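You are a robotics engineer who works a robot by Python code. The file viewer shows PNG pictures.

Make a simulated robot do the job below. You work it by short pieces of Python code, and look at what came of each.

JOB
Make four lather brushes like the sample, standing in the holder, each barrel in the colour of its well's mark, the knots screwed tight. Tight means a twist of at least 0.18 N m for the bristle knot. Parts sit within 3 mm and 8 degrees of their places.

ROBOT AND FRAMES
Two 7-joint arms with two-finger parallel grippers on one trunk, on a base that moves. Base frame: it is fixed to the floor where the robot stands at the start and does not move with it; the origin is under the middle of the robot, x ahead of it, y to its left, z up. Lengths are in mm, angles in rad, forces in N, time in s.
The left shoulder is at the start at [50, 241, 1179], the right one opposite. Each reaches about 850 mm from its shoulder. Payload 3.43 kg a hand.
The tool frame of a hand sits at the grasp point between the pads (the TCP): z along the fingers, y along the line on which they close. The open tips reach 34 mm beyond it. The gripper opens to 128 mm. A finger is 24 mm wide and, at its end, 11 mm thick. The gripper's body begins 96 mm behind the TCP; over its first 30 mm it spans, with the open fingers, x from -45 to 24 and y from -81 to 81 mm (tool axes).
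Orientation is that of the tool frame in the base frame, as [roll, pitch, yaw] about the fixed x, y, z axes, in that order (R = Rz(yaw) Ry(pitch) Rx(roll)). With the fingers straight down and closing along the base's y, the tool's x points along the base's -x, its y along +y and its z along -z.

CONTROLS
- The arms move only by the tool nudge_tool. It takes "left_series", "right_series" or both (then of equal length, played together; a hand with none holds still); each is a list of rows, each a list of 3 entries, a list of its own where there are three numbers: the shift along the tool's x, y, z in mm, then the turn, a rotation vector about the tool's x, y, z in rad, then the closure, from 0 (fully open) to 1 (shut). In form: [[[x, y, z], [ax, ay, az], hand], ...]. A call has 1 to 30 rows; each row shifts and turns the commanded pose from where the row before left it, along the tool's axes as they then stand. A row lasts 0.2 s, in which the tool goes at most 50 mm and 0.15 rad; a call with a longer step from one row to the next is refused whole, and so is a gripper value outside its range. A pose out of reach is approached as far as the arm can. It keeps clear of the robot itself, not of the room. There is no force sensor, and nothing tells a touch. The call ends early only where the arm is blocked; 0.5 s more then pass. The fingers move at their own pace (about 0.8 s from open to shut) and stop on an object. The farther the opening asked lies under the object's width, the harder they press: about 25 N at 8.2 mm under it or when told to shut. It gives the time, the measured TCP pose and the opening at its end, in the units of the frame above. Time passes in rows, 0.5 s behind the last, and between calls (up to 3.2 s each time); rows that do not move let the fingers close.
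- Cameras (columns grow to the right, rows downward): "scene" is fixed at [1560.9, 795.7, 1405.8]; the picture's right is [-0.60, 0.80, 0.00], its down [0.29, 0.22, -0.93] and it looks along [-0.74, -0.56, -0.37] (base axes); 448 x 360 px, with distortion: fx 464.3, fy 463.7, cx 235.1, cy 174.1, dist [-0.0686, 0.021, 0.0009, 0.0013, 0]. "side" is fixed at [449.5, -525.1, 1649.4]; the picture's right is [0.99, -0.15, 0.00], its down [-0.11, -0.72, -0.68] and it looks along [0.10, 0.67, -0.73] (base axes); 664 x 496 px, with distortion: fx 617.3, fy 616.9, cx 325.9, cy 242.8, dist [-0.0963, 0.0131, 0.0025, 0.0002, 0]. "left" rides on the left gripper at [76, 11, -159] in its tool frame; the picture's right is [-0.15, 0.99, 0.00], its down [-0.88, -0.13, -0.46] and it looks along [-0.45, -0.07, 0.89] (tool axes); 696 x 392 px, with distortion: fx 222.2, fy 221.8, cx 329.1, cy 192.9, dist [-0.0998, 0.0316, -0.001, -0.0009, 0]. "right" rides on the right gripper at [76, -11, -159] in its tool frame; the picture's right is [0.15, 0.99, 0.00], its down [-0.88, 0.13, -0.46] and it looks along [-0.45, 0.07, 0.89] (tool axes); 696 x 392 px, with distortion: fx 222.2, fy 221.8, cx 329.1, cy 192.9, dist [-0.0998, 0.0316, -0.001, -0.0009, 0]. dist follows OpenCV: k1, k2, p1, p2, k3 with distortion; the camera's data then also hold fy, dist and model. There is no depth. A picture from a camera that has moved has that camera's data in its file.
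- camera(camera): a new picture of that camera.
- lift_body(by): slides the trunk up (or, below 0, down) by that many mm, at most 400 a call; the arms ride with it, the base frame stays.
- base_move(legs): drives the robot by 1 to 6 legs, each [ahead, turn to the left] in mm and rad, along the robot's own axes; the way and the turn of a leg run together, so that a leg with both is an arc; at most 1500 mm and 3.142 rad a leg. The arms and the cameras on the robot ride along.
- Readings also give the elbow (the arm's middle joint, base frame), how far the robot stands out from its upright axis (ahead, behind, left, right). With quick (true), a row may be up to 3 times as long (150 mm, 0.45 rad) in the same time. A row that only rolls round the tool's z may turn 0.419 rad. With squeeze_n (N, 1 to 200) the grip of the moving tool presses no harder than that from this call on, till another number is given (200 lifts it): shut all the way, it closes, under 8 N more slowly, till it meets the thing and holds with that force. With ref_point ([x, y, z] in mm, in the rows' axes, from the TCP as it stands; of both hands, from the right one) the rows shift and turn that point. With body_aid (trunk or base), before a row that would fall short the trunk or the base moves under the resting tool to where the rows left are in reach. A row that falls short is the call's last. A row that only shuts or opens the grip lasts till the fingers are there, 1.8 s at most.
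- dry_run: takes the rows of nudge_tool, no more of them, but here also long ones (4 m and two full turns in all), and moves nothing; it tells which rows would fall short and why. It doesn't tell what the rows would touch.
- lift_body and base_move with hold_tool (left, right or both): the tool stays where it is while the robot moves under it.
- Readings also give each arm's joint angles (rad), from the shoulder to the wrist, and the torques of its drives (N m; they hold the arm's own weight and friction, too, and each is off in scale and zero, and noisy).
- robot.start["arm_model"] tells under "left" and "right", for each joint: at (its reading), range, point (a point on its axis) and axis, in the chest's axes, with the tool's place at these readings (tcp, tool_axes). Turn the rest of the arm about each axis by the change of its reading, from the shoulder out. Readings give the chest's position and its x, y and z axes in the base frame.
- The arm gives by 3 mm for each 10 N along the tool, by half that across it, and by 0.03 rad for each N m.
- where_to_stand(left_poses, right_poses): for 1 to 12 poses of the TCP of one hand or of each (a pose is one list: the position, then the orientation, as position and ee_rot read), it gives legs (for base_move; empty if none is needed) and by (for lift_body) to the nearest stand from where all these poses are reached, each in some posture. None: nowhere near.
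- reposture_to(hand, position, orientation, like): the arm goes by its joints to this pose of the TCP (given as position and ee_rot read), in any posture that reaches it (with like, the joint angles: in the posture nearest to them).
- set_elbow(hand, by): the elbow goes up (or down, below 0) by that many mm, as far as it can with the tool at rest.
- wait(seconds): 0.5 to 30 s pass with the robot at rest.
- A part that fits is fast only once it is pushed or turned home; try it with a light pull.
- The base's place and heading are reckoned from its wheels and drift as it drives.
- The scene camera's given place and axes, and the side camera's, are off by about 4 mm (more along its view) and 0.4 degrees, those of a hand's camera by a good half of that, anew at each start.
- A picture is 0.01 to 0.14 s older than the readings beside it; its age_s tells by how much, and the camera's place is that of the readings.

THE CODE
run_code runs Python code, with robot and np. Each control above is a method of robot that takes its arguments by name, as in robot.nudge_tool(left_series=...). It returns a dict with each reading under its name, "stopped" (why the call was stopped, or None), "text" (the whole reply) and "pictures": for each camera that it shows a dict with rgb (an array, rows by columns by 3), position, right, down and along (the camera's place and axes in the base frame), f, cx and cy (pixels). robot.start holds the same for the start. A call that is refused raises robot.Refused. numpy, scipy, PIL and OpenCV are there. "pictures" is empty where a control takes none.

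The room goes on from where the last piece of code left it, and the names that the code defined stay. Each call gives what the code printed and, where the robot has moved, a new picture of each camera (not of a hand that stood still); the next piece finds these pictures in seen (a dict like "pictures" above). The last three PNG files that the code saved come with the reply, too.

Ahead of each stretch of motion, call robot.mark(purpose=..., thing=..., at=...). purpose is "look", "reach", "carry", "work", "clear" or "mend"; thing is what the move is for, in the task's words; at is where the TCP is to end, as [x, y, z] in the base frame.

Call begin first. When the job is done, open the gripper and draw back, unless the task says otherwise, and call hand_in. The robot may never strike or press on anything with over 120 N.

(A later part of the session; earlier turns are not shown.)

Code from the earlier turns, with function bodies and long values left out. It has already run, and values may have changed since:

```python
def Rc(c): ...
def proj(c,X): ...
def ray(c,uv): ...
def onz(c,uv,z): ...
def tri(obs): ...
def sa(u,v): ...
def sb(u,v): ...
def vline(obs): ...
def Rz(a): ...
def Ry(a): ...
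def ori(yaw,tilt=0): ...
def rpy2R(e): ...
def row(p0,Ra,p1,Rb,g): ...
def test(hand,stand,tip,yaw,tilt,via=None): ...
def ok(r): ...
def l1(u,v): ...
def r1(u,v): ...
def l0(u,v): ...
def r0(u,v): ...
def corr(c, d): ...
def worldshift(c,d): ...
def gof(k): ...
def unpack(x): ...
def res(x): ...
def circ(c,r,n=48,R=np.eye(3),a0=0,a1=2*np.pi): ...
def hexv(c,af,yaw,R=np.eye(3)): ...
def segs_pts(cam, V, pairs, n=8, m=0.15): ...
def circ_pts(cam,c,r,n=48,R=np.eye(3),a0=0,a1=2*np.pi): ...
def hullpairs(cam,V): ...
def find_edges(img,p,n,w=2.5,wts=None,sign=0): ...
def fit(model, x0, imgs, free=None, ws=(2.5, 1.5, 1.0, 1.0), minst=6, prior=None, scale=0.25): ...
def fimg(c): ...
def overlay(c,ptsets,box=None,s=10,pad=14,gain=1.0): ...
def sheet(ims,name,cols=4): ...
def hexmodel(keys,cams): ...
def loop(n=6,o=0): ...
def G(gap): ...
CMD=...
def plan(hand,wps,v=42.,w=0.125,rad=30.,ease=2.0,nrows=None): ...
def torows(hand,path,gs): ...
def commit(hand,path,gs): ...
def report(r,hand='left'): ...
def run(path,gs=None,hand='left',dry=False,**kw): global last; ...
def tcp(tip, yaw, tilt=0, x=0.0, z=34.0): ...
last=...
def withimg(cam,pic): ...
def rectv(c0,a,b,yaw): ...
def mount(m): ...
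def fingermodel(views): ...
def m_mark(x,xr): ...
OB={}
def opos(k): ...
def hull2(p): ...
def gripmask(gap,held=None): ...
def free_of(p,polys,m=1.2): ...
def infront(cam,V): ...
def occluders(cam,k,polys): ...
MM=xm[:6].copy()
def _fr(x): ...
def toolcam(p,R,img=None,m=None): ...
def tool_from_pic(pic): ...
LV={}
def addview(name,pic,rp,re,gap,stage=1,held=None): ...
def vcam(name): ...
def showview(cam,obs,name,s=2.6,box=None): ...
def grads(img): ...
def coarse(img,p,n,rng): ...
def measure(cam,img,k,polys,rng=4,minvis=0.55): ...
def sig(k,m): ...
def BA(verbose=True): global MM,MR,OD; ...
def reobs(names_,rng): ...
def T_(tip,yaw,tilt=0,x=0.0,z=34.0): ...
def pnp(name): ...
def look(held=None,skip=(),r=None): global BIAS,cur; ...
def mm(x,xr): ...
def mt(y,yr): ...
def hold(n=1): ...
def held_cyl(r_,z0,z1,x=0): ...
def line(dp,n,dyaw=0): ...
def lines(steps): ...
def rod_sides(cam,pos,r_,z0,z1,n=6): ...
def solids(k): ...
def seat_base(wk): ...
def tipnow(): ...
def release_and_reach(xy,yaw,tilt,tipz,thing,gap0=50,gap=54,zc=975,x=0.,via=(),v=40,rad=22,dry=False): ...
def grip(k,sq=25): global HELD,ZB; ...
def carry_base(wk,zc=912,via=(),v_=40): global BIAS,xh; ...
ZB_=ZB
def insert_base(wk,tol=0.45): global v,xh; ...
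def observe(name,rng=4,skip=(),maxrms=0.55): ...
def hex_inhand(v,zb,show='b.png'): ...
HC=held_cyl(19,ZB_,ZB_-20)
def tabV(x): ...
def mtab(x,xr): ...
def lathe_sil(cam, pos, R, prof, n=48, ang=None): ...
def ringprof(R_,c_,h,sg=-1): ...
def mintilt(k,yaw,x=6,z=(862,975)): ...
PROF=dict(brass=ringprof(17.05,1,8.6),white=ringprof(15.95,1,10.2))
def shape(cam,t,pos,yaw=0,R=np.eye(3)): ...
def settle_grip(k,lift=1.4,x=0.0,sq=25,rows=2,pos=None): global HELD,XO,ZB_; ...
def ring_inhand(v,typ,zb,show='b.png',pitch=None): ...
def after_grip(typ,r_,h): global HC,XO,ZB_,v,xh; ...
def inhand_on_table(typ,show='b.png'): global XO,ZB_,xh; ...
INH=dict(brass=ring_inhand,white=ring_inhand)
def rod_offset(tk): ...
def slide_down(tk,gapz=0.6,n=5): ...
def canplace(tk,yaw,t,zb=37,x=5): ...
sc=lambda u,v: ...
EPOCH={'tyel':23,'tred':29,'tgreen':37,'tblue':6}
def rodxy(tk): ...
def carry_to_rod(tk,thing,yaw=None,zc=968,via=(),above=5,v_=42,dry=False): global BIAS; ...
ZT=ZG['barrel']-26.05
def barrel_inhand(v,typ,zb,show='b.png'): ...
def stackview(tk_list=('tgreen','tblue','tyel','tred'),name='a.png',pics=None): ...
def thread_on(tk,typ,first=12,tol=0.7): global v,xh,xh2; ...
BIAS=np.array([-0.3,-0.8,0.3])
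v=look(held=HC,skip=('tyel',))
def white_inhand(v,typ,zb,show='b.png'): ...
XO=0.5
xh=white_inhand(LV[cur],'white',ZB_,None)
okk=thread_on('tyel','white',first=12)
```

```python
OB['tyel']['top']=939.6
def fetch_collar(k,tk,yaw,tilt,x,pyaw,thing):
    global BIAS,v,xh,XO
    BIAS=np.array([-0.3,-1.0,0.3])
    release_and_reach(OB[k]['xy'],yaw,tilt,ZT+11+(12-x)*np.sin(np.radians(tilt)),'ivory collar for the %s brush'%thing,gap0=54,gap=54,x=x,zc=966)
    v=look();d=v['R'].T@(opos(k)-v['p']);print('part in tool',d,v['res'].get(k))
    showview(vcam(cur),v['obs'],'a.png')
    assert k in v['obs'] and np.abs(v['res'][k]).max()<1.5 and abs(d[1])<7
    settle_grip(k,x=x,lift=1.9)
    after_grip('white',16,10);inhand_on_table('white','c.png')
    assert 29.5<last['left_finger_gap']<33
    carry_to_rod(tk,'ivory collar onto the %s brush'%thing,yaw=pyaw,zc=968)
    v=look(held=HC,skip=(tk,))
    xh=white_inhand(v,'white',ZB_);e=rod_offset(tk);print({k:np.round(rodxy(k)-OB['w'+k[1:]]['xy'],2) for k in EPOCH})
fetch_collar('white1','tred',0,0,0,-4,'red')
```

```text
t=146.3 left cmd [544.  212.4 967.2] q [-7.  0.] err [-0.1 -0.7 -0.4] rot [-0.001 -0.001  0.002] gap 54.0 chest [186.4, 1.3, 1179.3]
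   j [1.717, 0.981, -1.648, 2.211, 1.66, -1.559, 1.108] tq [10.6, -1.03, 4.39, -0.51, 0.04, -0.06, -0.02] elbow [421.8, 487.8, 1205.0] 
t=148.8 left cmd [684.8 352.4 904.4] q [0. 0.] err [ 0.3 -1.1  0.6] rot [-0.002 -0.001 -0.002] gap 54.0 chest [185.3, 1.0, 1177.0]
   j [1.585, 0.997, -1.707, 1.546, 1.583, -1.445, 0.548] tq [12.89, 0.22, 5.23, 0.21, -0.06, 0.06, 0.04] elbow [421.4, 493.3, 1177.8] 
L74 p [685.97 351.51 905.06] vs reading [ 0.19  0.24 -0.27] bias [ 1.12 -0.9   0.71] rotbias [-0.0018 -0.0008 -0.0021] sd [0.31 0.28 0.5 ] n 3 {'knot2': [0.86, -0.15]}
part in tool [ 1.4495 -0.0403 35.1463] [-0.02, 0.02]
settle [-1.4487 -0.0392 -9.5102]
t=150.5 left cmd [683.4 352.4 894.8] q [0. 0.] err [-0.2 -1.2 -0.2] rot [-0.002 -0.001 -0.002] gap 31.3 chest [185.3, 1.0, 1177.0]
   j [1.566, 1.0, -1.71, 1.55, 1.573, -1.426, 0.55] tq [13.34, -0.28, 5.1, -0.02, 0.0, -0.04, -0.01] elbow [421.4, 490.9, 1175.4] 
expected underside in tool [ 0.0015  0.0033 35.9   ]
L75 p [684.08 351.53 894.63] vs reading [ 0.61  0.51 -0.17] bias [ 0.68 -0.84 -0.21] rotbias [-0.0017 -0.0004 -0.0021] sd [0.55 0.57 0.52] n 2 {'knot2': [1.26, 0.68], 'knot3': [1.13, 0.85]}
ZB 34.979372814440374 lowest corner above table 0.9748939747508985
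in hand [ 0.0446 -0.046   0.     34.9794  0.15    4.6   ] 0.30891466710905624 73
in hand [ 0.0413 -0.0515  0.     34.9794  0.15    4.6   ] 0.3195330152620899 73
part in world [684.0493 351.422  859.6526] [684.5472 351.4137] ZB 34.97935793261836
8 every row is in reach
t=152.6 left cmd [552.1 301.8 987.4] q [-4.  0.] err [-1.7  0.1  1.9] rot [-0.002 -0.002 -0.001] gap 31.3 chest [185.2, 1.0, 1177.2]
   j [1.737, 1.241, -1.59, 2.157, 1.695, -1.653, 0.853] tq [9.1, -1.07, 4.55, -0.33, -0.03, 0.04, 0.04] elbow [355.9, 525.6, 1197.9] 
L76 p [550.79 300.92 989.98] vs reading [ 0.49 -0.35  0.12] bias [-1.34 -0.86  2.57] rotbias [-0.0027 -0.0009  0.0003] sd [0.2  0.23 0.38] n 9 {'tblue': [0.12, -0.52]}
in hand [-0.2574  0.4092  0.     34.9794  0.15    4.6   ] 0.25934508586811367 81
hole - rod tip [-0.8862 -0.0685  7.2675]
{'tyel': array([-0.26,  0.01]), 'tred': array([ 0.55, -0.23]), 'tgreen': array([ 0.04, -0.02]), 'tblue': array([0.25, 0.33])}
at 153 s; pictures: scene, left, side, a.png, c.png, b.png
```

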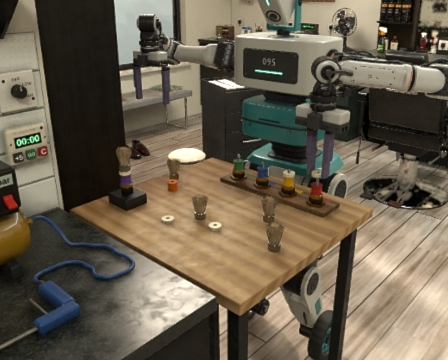

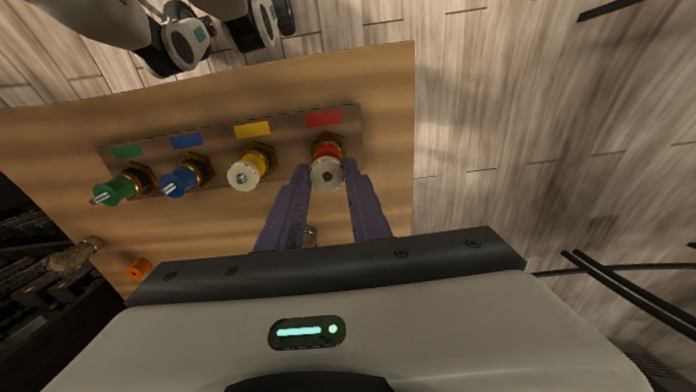

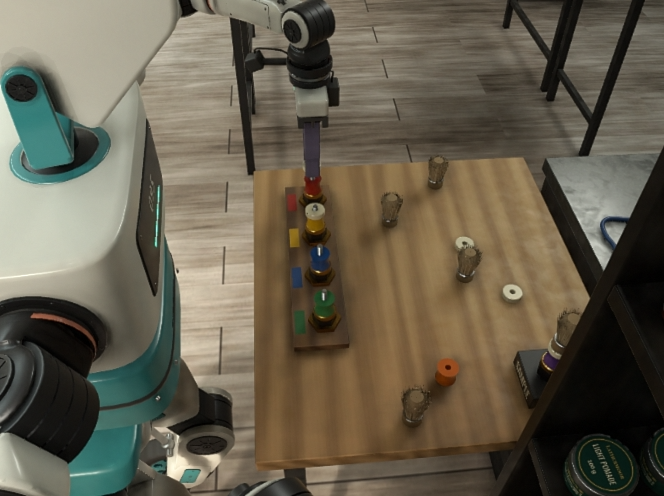

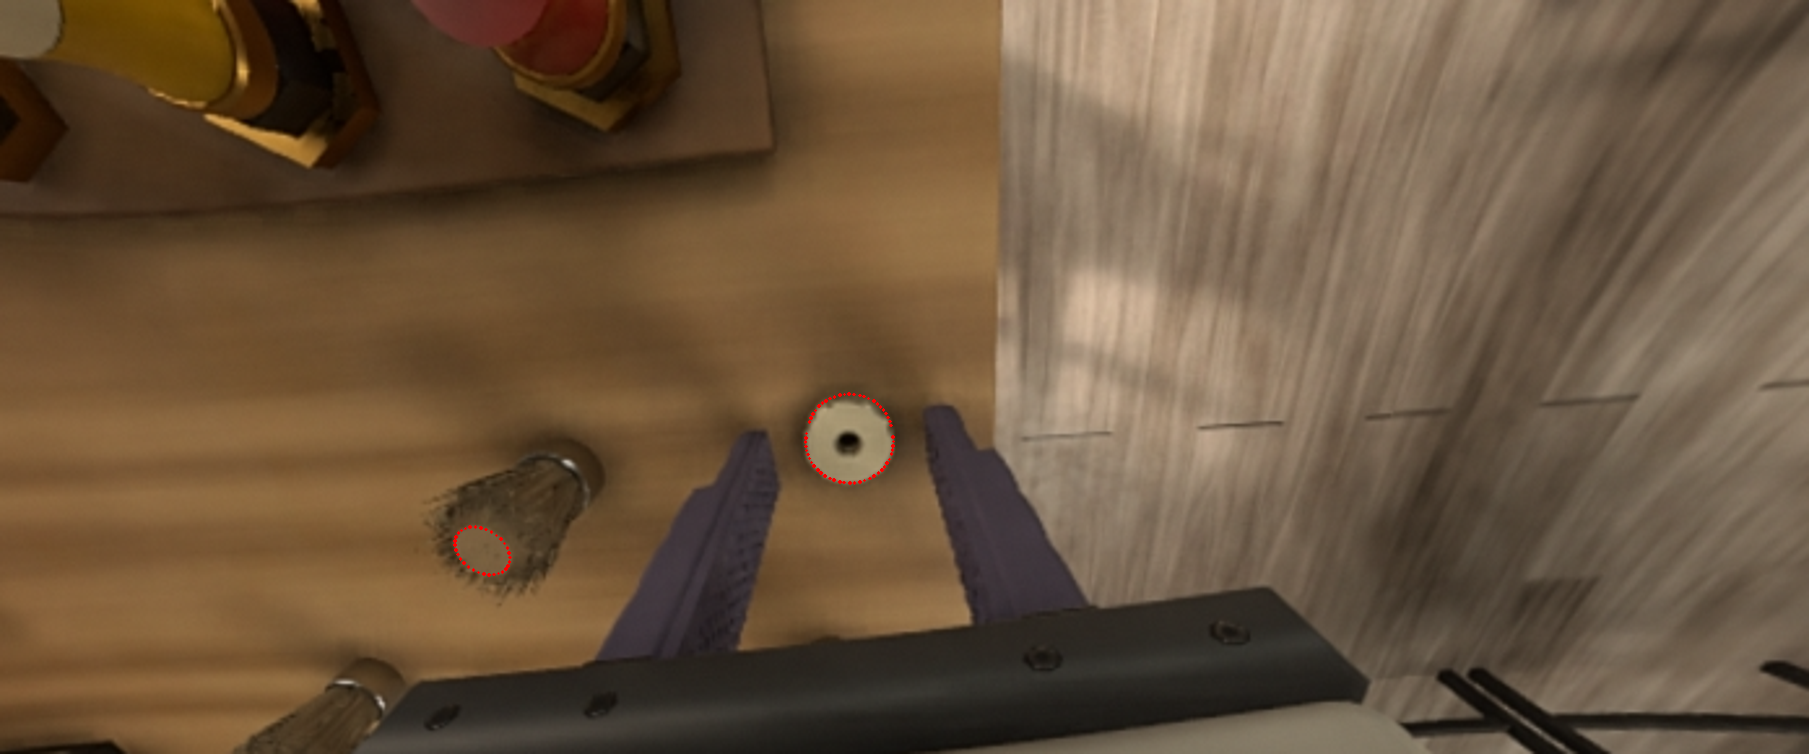

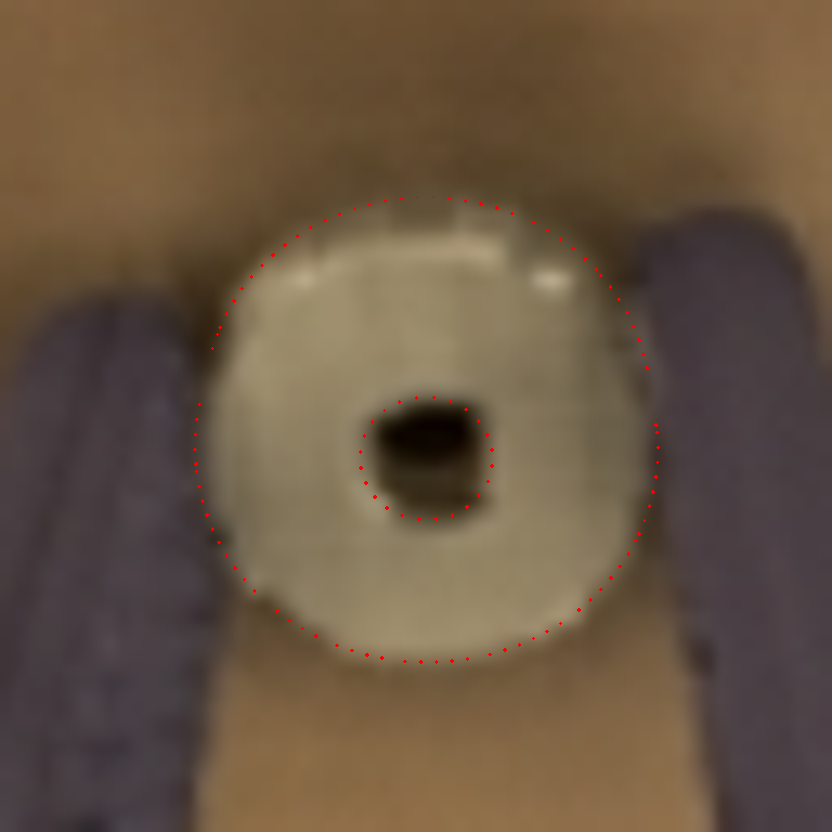

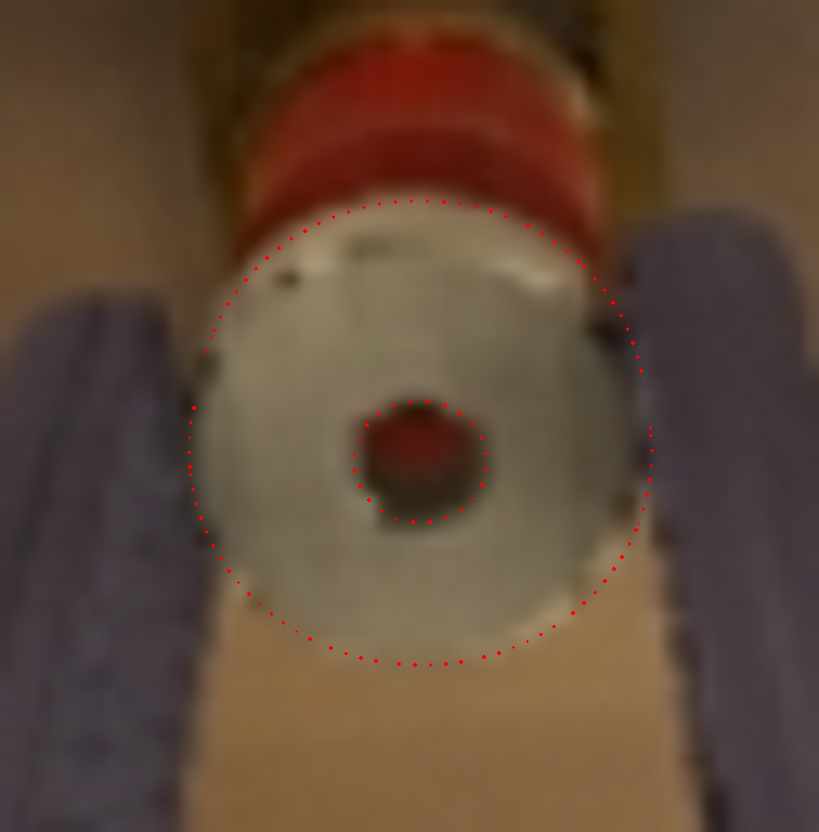

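```python
xh[:2]=[-0.1,-0.1]
okk=thread_on('tred','white',first=12);print(okk)
```

```text
hole - rod tip [-1.0785 -0.5655  7.2687]
t=153.2 left cmd [552.9 302.2 982.1] q [-4.  0.] err [-0.3 -0.9  1.4] rot [-0.002  0.    -0.001] gap 31.3 chest [185.3, 1.0, 1177.2]
   j [1.721, 1.239, -1.595, 2.152, 1.679, -1.639, 0.848] tq [9.51, -0.82, 4.46, -0.23, -0.08, 0.07, 0.02] elbow [354.1, 527.0, 1195.2] 
L77 p [552.95 301.38 983.36] vs reading [ 0.11  0.81 -0.34] bias [ 0.06 -0.8   1.22] rotbias [-0.0029  0.0006 -0.0002] sd [0.2  0.23 0.37] n 9 {}
hole - rod tip [ 1.0337 -0.1118  0.6506]
t=154.2 left cmd [552.5 302.2 972.5] q [-4.  0.] err [-1.4 -1.6 -0.5] rot [-0.002 -0.002 -0.001] gap 31.3 chest [185.8, 0.2, 1179.7]
   j [1.712, 1.243, -1.63, 2.161, 1.653, -1.606, 0.85] tq [9.24, -0.83, 4.4, -0.31, -0.02, 0.07, -0.03] elbow [354.1, 527.0, 1195.2] 
L78 p [552.1  300.84 972.07] vs reading [0.33 0.04 0.34] bias [-0.37 -1.38 -0.42] rotbias [-0.0029 -0.0009 -0.0002] sd [0.19 0.22 0.36] n 9 {}
in hand [ 0.04   -0.0629  0.     34.9794  0.15    4.6   ] 0.11994217252436111 85
hole - rod tip [  0.2353  -0.6465 -10.6363]
hole - rod tip [  0.2353  -0.6465 -10.6363]
t=154.9 left cmd [552.3 302.7 965.1] q [-4.  0.] err [-1.2 -2.1 -0.2] rot [-0.002  0.    -0.001] gap 31.3 chest [185.6, 0.3, 1179.7]
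   j [1.696, 1.239, -1.637, 2.159, 1.639, -1.592, 0.852] tq [9.39, -1.75, 4.34, -0.55, 0.0, 0.18, -0.06] elbow [356.5, 530.5, 1193.8] 
L79 p [552.71 300.47 965.63] vs reading [1.04 0.4  0.3 ] bias [ 0.4  -2.21  0.54] rotbias [-0.0028  0.0006  0.0004] sd [0.18 0.22 0.35] n 9 {'tblue': [-0.06, 0.61]}
in hand [ 0.1493 -0.1311  0.     34.9794  0.15    4.6   ] 0.1645027000356179 82
hole - rod tip [  0.7921  -1.0212 -17.0775]
underside z 930.6544256404892 expected 929.4
True
at 155 s; pictures: scene, left, side, b.png, c.png
```

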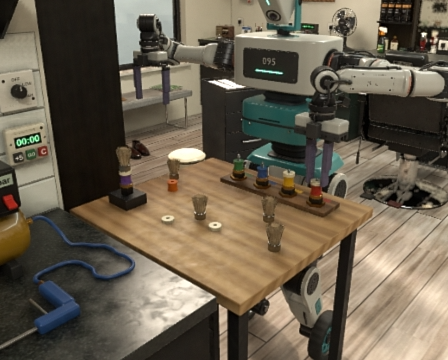

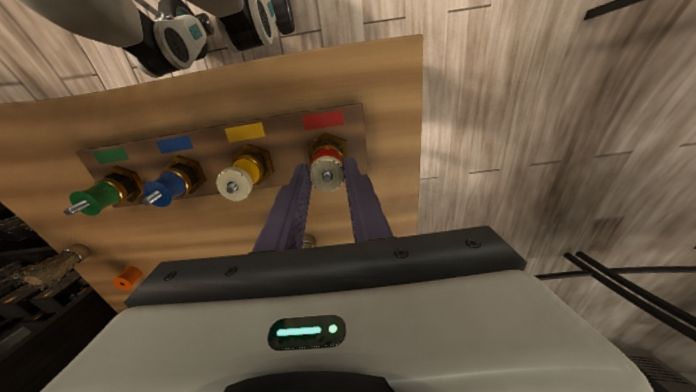

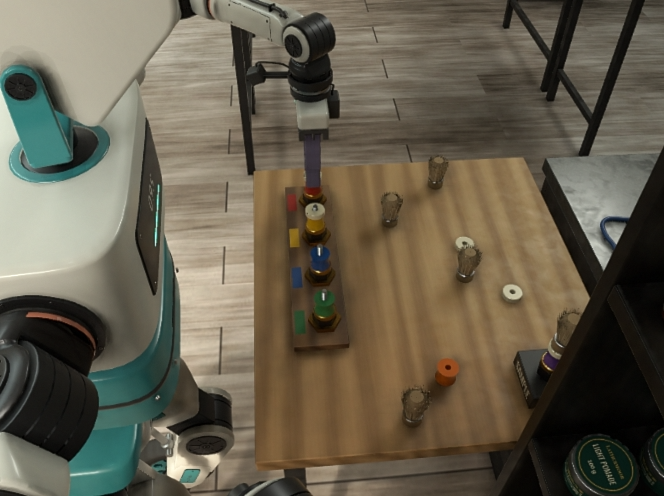

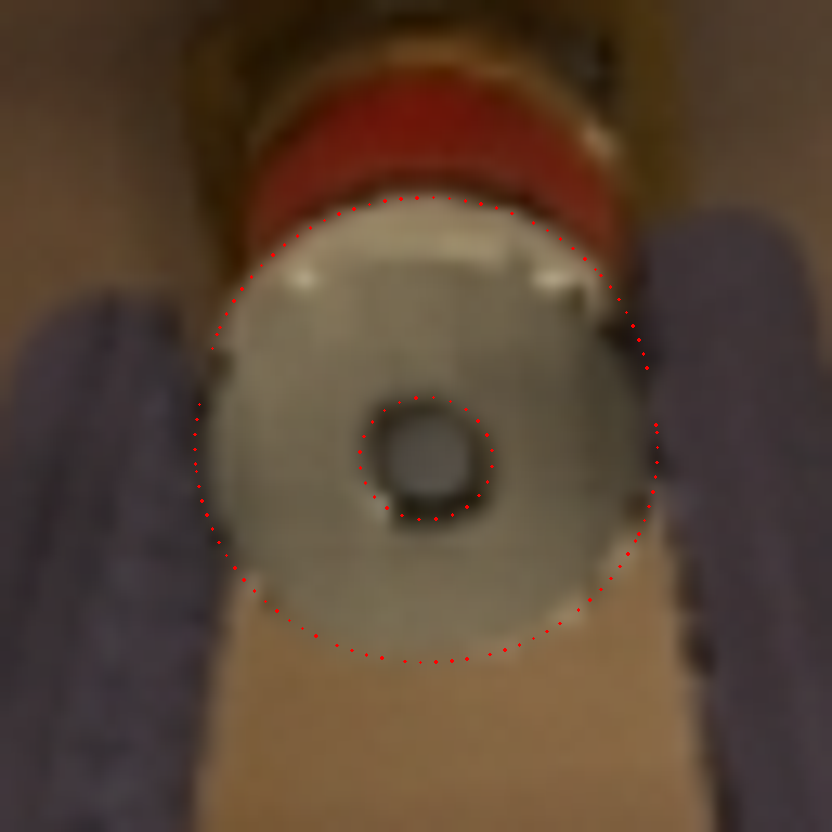

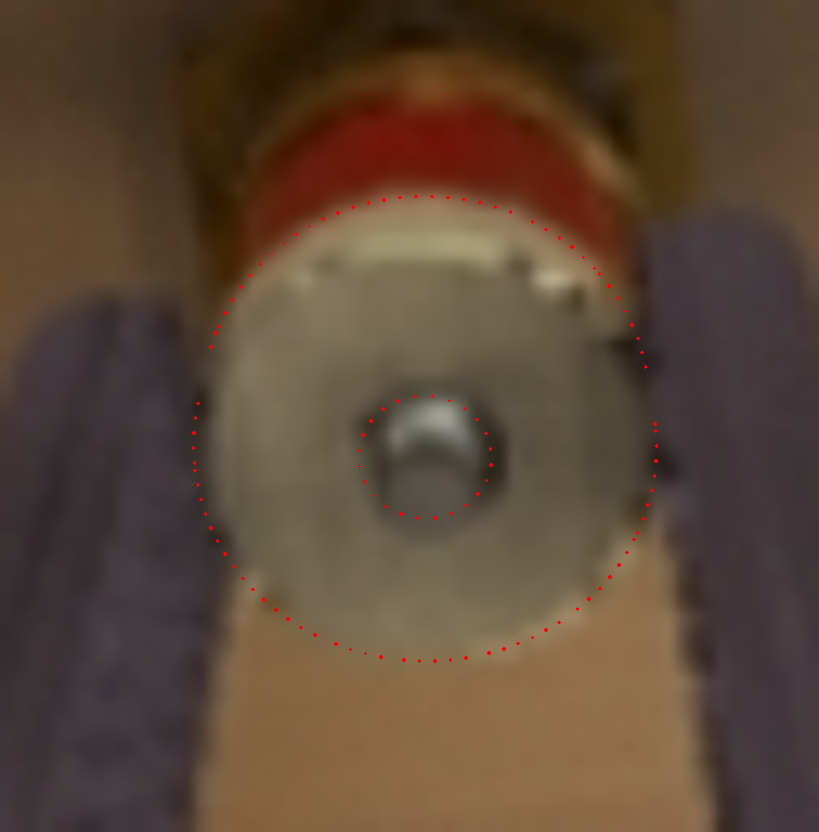

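```python
OB['tred']['top']=939.6
fetch_collar('white3','tblue',33,0,0,-4,'blue')
```

```text
t=155.4 left cmd [552.3 302.7 965.1] q [-4.  0.] err [-1.1 -2.3 -0.2] rot [-0.002  0.    -0.001] gap 54.6 chest [185.8, 0.2, 1179.7]
   j [1.696, 1.239, -1.637, 2.159, 1.639, -1.592, 0.852] tq [9.6, -0.94, 4.58, -0.11, 0.01, 0.0, -0.01] elbow [358.2, 526.8, 1194.0] 
t=158.3 left cmd [798.6 161.  904.4] q [33.  0.] err [ 0.1 -0.3 -1.3] rot [ 0.005 -0.001 -0.001] gap 54.6 chest [184.4, 0.4, 1176.1]
   j [1.559, 0.283, -1.698, 0.873, 1.642, -1.464, 1.162] tq [17.77, 0.2, 3.46, -0.38, -0.06, 0.06, 0.01] elbow [539.2, 309.2, 1172.0] 
L80 p [799.   160.02 903.6 ] vs reading [-0.13 -0.34  0.22] bias [ 0.44 -1.01 -0.75] rotbias [ 0.0048 -0.0008 -0.0022] sd [0.28 0.21 0.46] n 3 {}
part in tool [ 0.7311  0.2871 33.6857] [0.07, 0.02]
settle [-0.7701 -0.1573 -8.0499]
t=160.1 left cmd [797.8 160.9 896.3] q [33.  0.] err [ 0.2 -0.5  0.5] rot [ 0.005 -0.001 -0.001] gap 31.5 chest [184.4, 0.4, 1176.1]
   j [1.545, 0.284, -1.7, 0.873, 1.635, -1.452, 1.161] tq [17.88, -0.1, 3.59, -0.28, 0.03, -0.05, 0.01] elbow [537.2, 309.4, 1166.8] 
expected underside in tool [ 0.0063 -0.0068 35.9   ]
L81 p [798.2  161.11 896.34] vs reading [ 0.12  0.28 -0.09] bias [0.41 0.24 0.04] rotbias [ 0.0054 -0.0014 -0.002 ] sd [0.39 0.32 0.54] n 2 {}
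ZB 36.69270270764515 lowest corner above table 2.6436939360447695
in hand [ 0.7662 -0.0357  0.     36.6927  0.15    4.6   ] 0.2321255911471165 67
in hand [ 0.7629 -0.0379  0.     36.6896  0.15    4.6   ] 0.2295926426914051 67
part in world [797.6297 160.8587 859.6523] [798.2614 160.0299] ZB 36.68961364440908
11 every row is in reach
t=162.7 left cmd [539.6 122.3 989.1] q [-4.  0.] err [-0.1 -2.5  1.2] rot [ 0.003 -0.     0.005] gap 31.5 chest [186.3, 0.6, 1179.7]
   j [1.744, 0.663, -1.592, 2.129, 1.731, -1.571, 1.4] tq [11.91, -0.06, 4.38, -1.16, -0.03, 0.08, -0.04] elbow [486.1, 415.1, 1223.7] 
L82 p [540.68 119.7  990.39] vs reading [ 0.38  0.13 -0.27] bias [ 1.09 -2.61  1.27] rotbias [ 0.0014 -0.0003  0.0036] sd [0.18 0.2  0.34] n 7 {'tgreen': [-0.03, 0.84]}
in hand [ 0.5497  0.3909  0.     36.6896  0.15    4.6   ] 0.24826406878418414 86
hole - rod tip [ 1.4433 -1.685   5.9677]
{'tyel': array([-0.31,  0.29]), 'tred': array([ 0.38, -0.11]), 'tgreen': array([-0.02, -0.  ]), 'tblue': array([0.2, 0.3])}
at 163 s; pictures: scene, left, side, a.png, c.png, b.png
```

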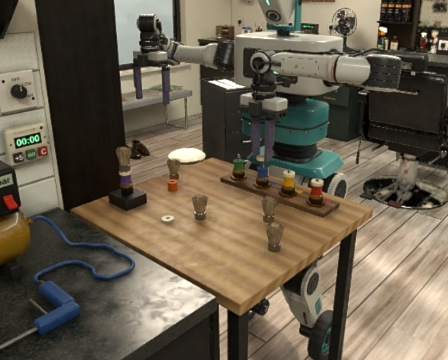

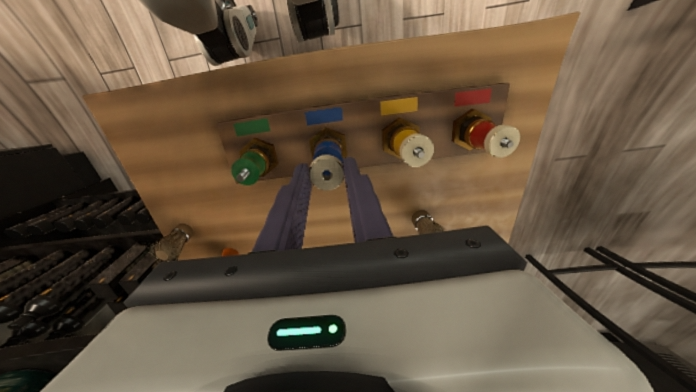

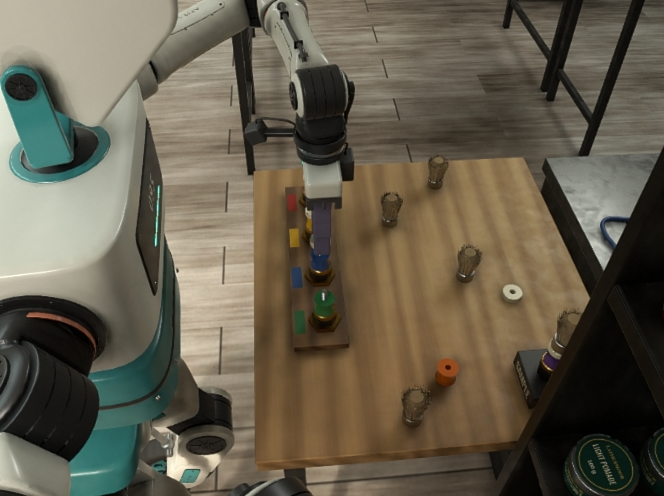

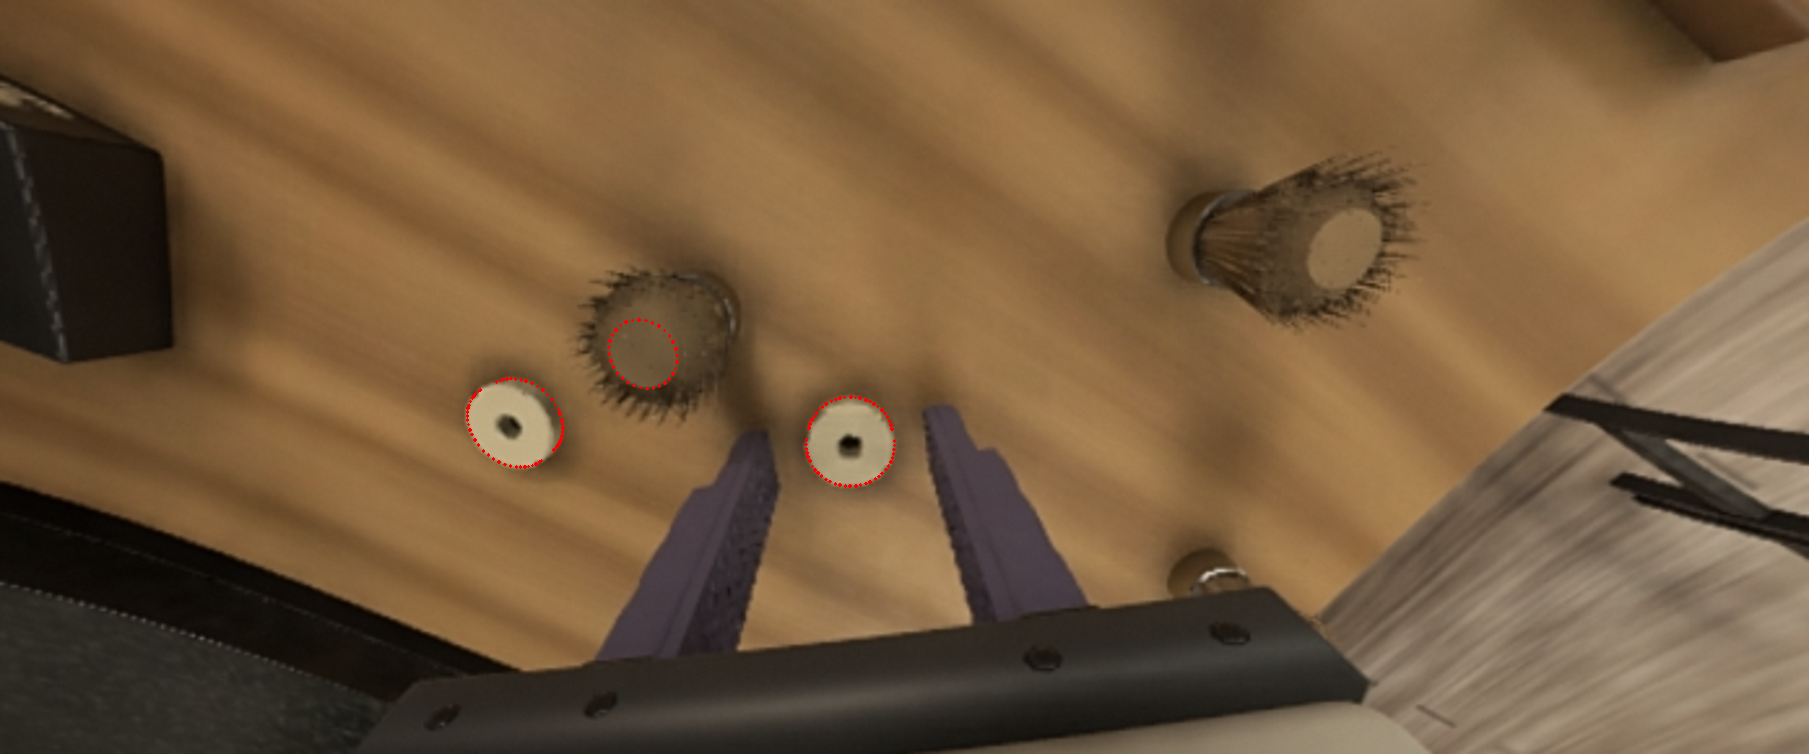

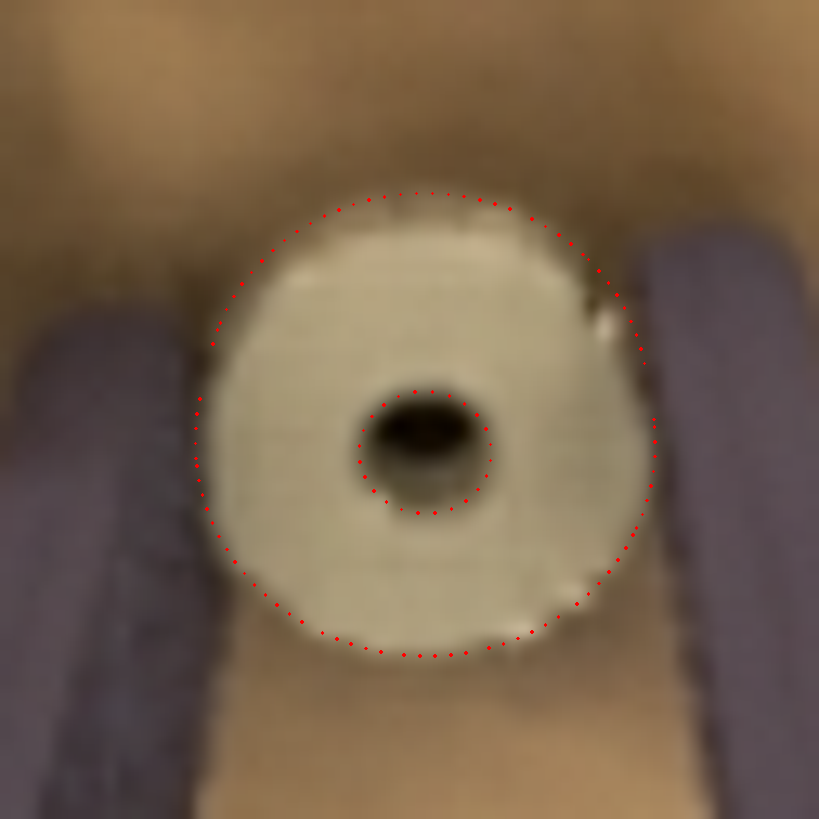

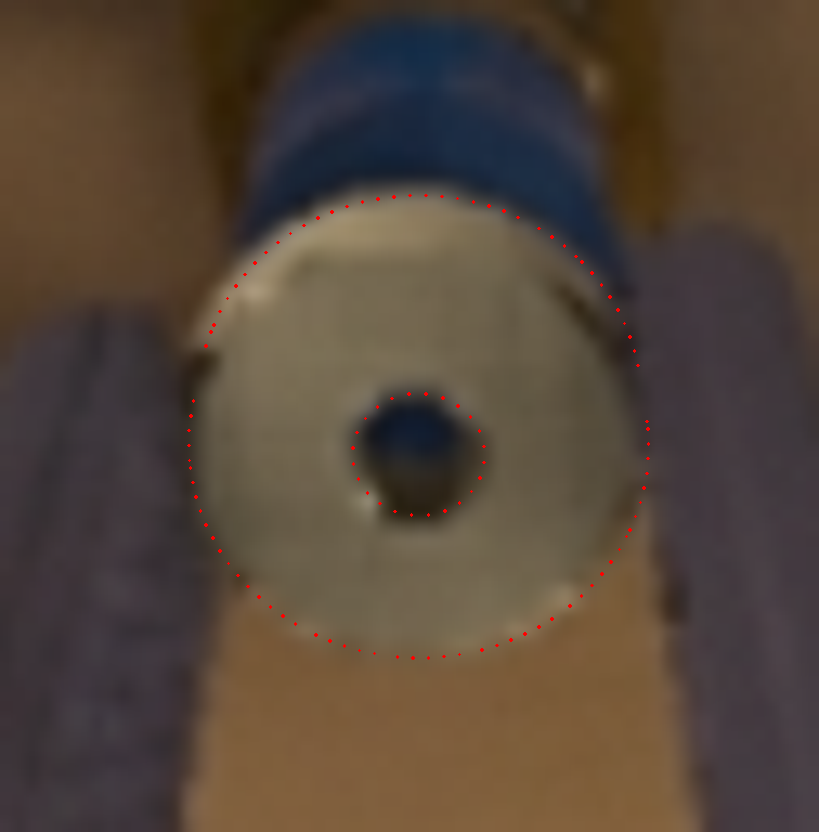

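```python
xh[:2]=[0.7,-0.1]
okk=thread_on('tblue','white',first=12);print(okk)
```

```text
hole - rod tip [ 1.2608 -2.1648  5.9669]
t=163.3 left cmd [538.7 123.8 985.2] q [-4.  0.] err [-0.7 -2.6  0.9] rot [ 0.001 -0.     0.006] gap 31.5 chest [186.0, 0.5, 1179.7]
   j [1.737, 0.668, -1.597, 2.136, 1.723, -1.566, 1.401] tq [11.78, -0.98, 4.32, -1.05, -0.02, -0.01, -0.05] elbow [489.6, 415.8, 1220.3] 
L83 p [539.38 120.97 986.84] vs reading [ 0.46 -0.49  0.03] bias [ 0.68 -2.85  1.68] rotbias [ 0.0006 -0.0011  0.0047] sd [0.18 0.21 0.33] n 7 {'myel': [-0.97, 0.18], 'tgreen': [-1.49, -0.07], 'tred': [0.58, -0.21]}
hole - rod tip [-0.0116 -0.9255  2.4151]
t=164.1 left cmd [538.7 124.2 973.7] q [-4.  0.] err [ 0.5 -2.7  0.8] rot [ 0.001 -0.     0.005] gap 31.5 chest [186.1, 0.5, 1179.7]
   j [1.712, 0.672, -1.614, 2.145, 1.689, -1.548, 1.405] tq [11.91, 0.16, 4.49, -0.23, 0.03, 0.01, 0.02] elbow [487.2, 417.5, 1216.5] 
L84 p [539.02 121.91 974.22] vs reading [-0.04  0.2  -0.3 ] bias [ 0.31 -2.29  0.48] rotbias [0.0002 0.0003 0.0038] sd [0.18 0.2  0.31] n 6 {'tgreen': [-0.37, -0.73]}
in hand [ 0.4057  0.312   0.     36.6896  0.15    4.6   ] 0.24280951746657228 85
hole - rod tip [ -0.4263   0.     -10.2057]
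hole - rod tip [ -0.4263   0.     -10.2057]
t=164.8 left cmd [539.  124.2 965.9] q [-4.  0.] err [-0.6 -1.9  0.4] rot [ 0.001 -0.     0.005] gap 31.5 chest [186.0, 0.5, 1179.7]
   j [1.698, 0.674, -1.625, 2.145, 1.667, -1.538, 1.403] tq [11.81, -0.74, 4.16, -0.54, -0.03, -0.05, 0.05] elbow [486.3, 418.6, 1210.3] 
L85 p [539.74 122.4  966.39] vs reading [ 0.4   0.11 -0.3 ] bias [ 0.73 -1.79  0.48] rotbias [ 0.0007 -0.0009  0.0043] sd [0.16 0.19 0.3 ] n 7 {'myel': [-0.74, -0.06], 'tred': [0.61, -0.1]}
in hand [ 0.7103  0.3538  0.     36.6896  0.15    4.6   ] 0.23727361172022648 79
hole - rod tip [  0.3411   0.5135 -18.0297]
underside z 929.7021643727586 expected 929.4
True
at 165 s; pictures: scene, left, side, b.png, c.png
```

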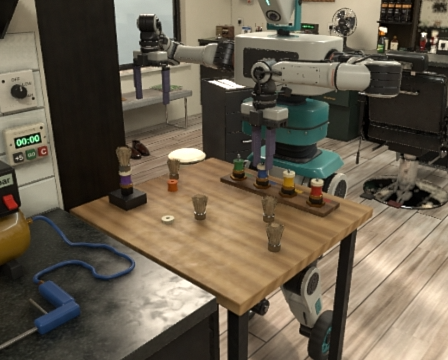

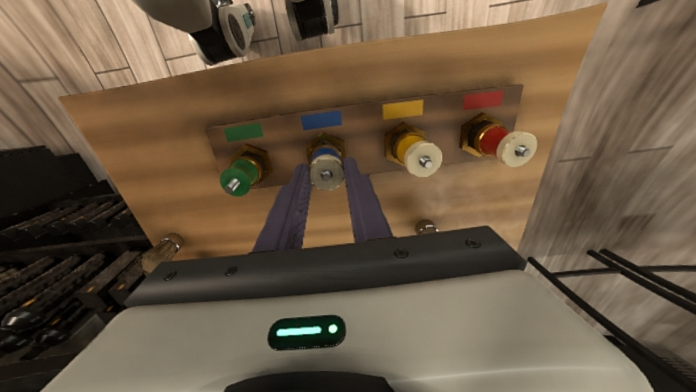

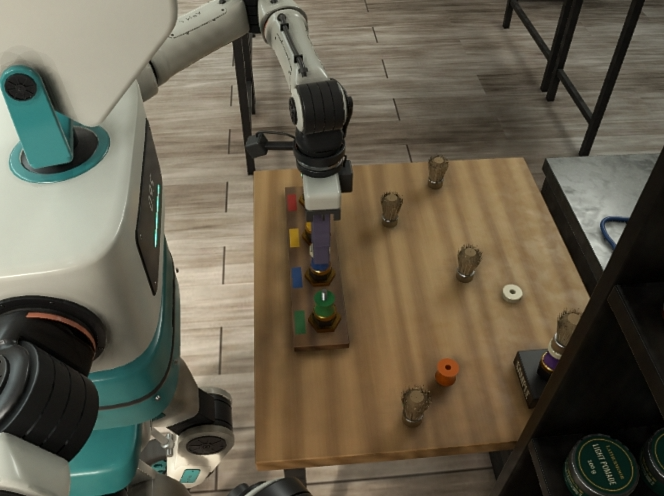

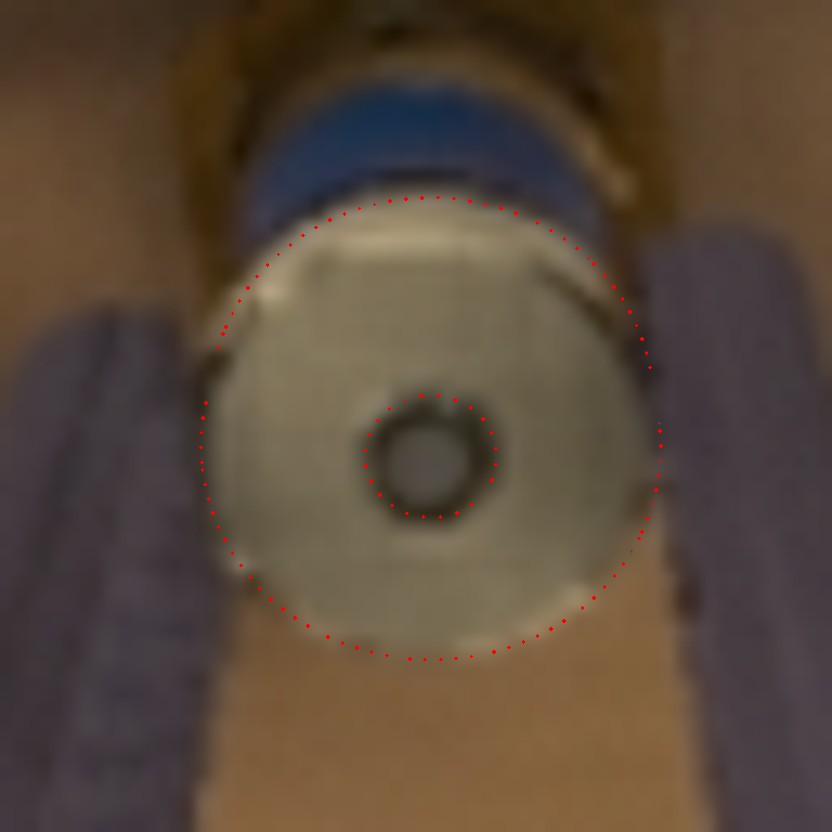

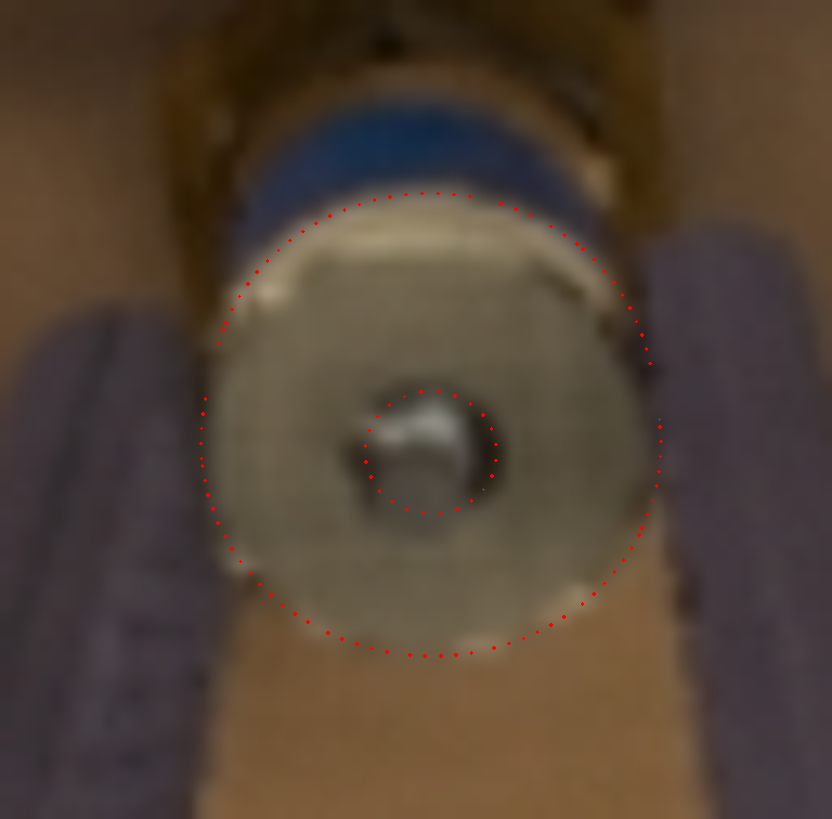

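```python
import inspect
OB['tblue']['top']=939.6
fetch_collar('white4','tgreen',yaw=-18,tilt=9.5,x=6,pyaw=-18,thing='green')
print(xh)
```

```text
t=165.6 left cmd [539.  124.2 965.9] q [-4.  0.] err [-0.6 -1.9  0.4] rot [ 0.003 -0.     0.005] gap 54.3 chest [186.1, 0.5, 1179.7]
   j [1.698, 0.674, -1.627, 2.145, 1.667, -1.538, 1.405] tq [11.98, -0.37, 4.67, -0.51, 0.02, 0.0, 0.02] elbow [486.3, 418.6, 1210.3] 
t=168.6 left cmd [843.2  44.2 905.9] q [-18.    9.5] err [ 0.7 -1.6 -1. ] rot [ 0.005  0.004 -0.001] gap 54.3 chest [186.1, 1.0, 1178.9]
   j [1.504, -0.086, -1.585, 0.466, 1.506, -1.353, 0.246] tq [18.29, -0.07, 1.57, 0.37, -0.1, 0.25, 0.02] elbow [540.2, 196.1, 1156.8] 
L86 p [843.89  42.48 906.04] vs reading [-0.17  0.14  0.16] bias [ 0.71 -1.68  0.18] rotbias [ 0.004   0.0036 -0.0005] sd [0.16 0.25 0.28] n 3 {}
part in tool [ 7.2547  0.2319 35.4241] [0.04, -0.1]
settle [-0.8873  0.5372 -8.9788]
t=170.4 left cmd [842.3  44.7 896.9] q [-18.    9.5] err [ 0.4 -2.4  0.8] rot [ 0.004  0.003 -0.001] gap 31.7 chest [186.1, 0.9, 1178.9]
   j [1.491, -0.077, -1.587, 0.483, 1.497, -1.34, 0.258] tq [18.36, -0.11, 1.87, 0.32, -0.05, 0.13, -0.03] elbow [542.0, 194.7, 1149.1] 
expected underside in tool [ 6.4636 -0.0078 36.8528]
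L87 p [842.95  42.64 897.77] vs reading [-0.45  0.14 -0.24] bias [ 0.66 -2.06  0.88] rotbias [0.0034 0.0027 0.    ] sd [0.21 0.38 0.38] n 2 {'knot3': [-0.39, -0.98]}
ZB 37.56608480562344 lowest corner above table 2.625507549789859
in hand [ 6.3925 -0.0379  0.1658 37.5661  0.15    4.6   ] 0.1381188682156323 81
in hand [ 6.3909 -0.0366  0.1658 37.5777  0.15    4.6   ] 0.1329204461486517 81
part in world [842.7378  42.7654 859.6524] [842.5826  43.2544] ZB 37.57799024424747
12 every row is in reach
t=173.3 left cmd [532.1  32.2 990.5] q [-18.    9.5] err [-2.  -2.9  0.3] rot [ 0.004  0.003 -0.001] gap 31.7 chest [185.5, -0.7, 1179.3]
   j [1.766, 0.387, -1.59, 2.133, 1.592, -1.503, 1.438] tq [11.83, -0.13, 4.53, -1.25, -0.22, 0.08, -0.08] elbow [525.0, 338.5, 1235.1] 
L88 p [530.08  29.46 992.1 ] vs reading [0.17 0.18 0.62] bias [-2.02 -2.76  1.55] rotbias [0.0043 0.0027 0.0004] sd [0.22 0.21 0.33] n 8 {'tred': [0.57, -0.46]}
in hand [ 6.5906  0.1882  0.1658 37.578   0.15    4.6   ] 0.1968194906889093 86
hole - rod tip [-2.1577 -1.8603  6.2172]
{'tyel': array([-0.25,  0.26]), 'tred': array([ 0.53, -0.03]), 'tgreen': array([0.01, 0.02]), 'tblue': array([0.21, 0.32])}
[ 6.5906  0.1882  0.1658 37.578   0.15    4.6   ]
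at 173 s; pictures: scene, left, side, a.png, c.png, b.png
```

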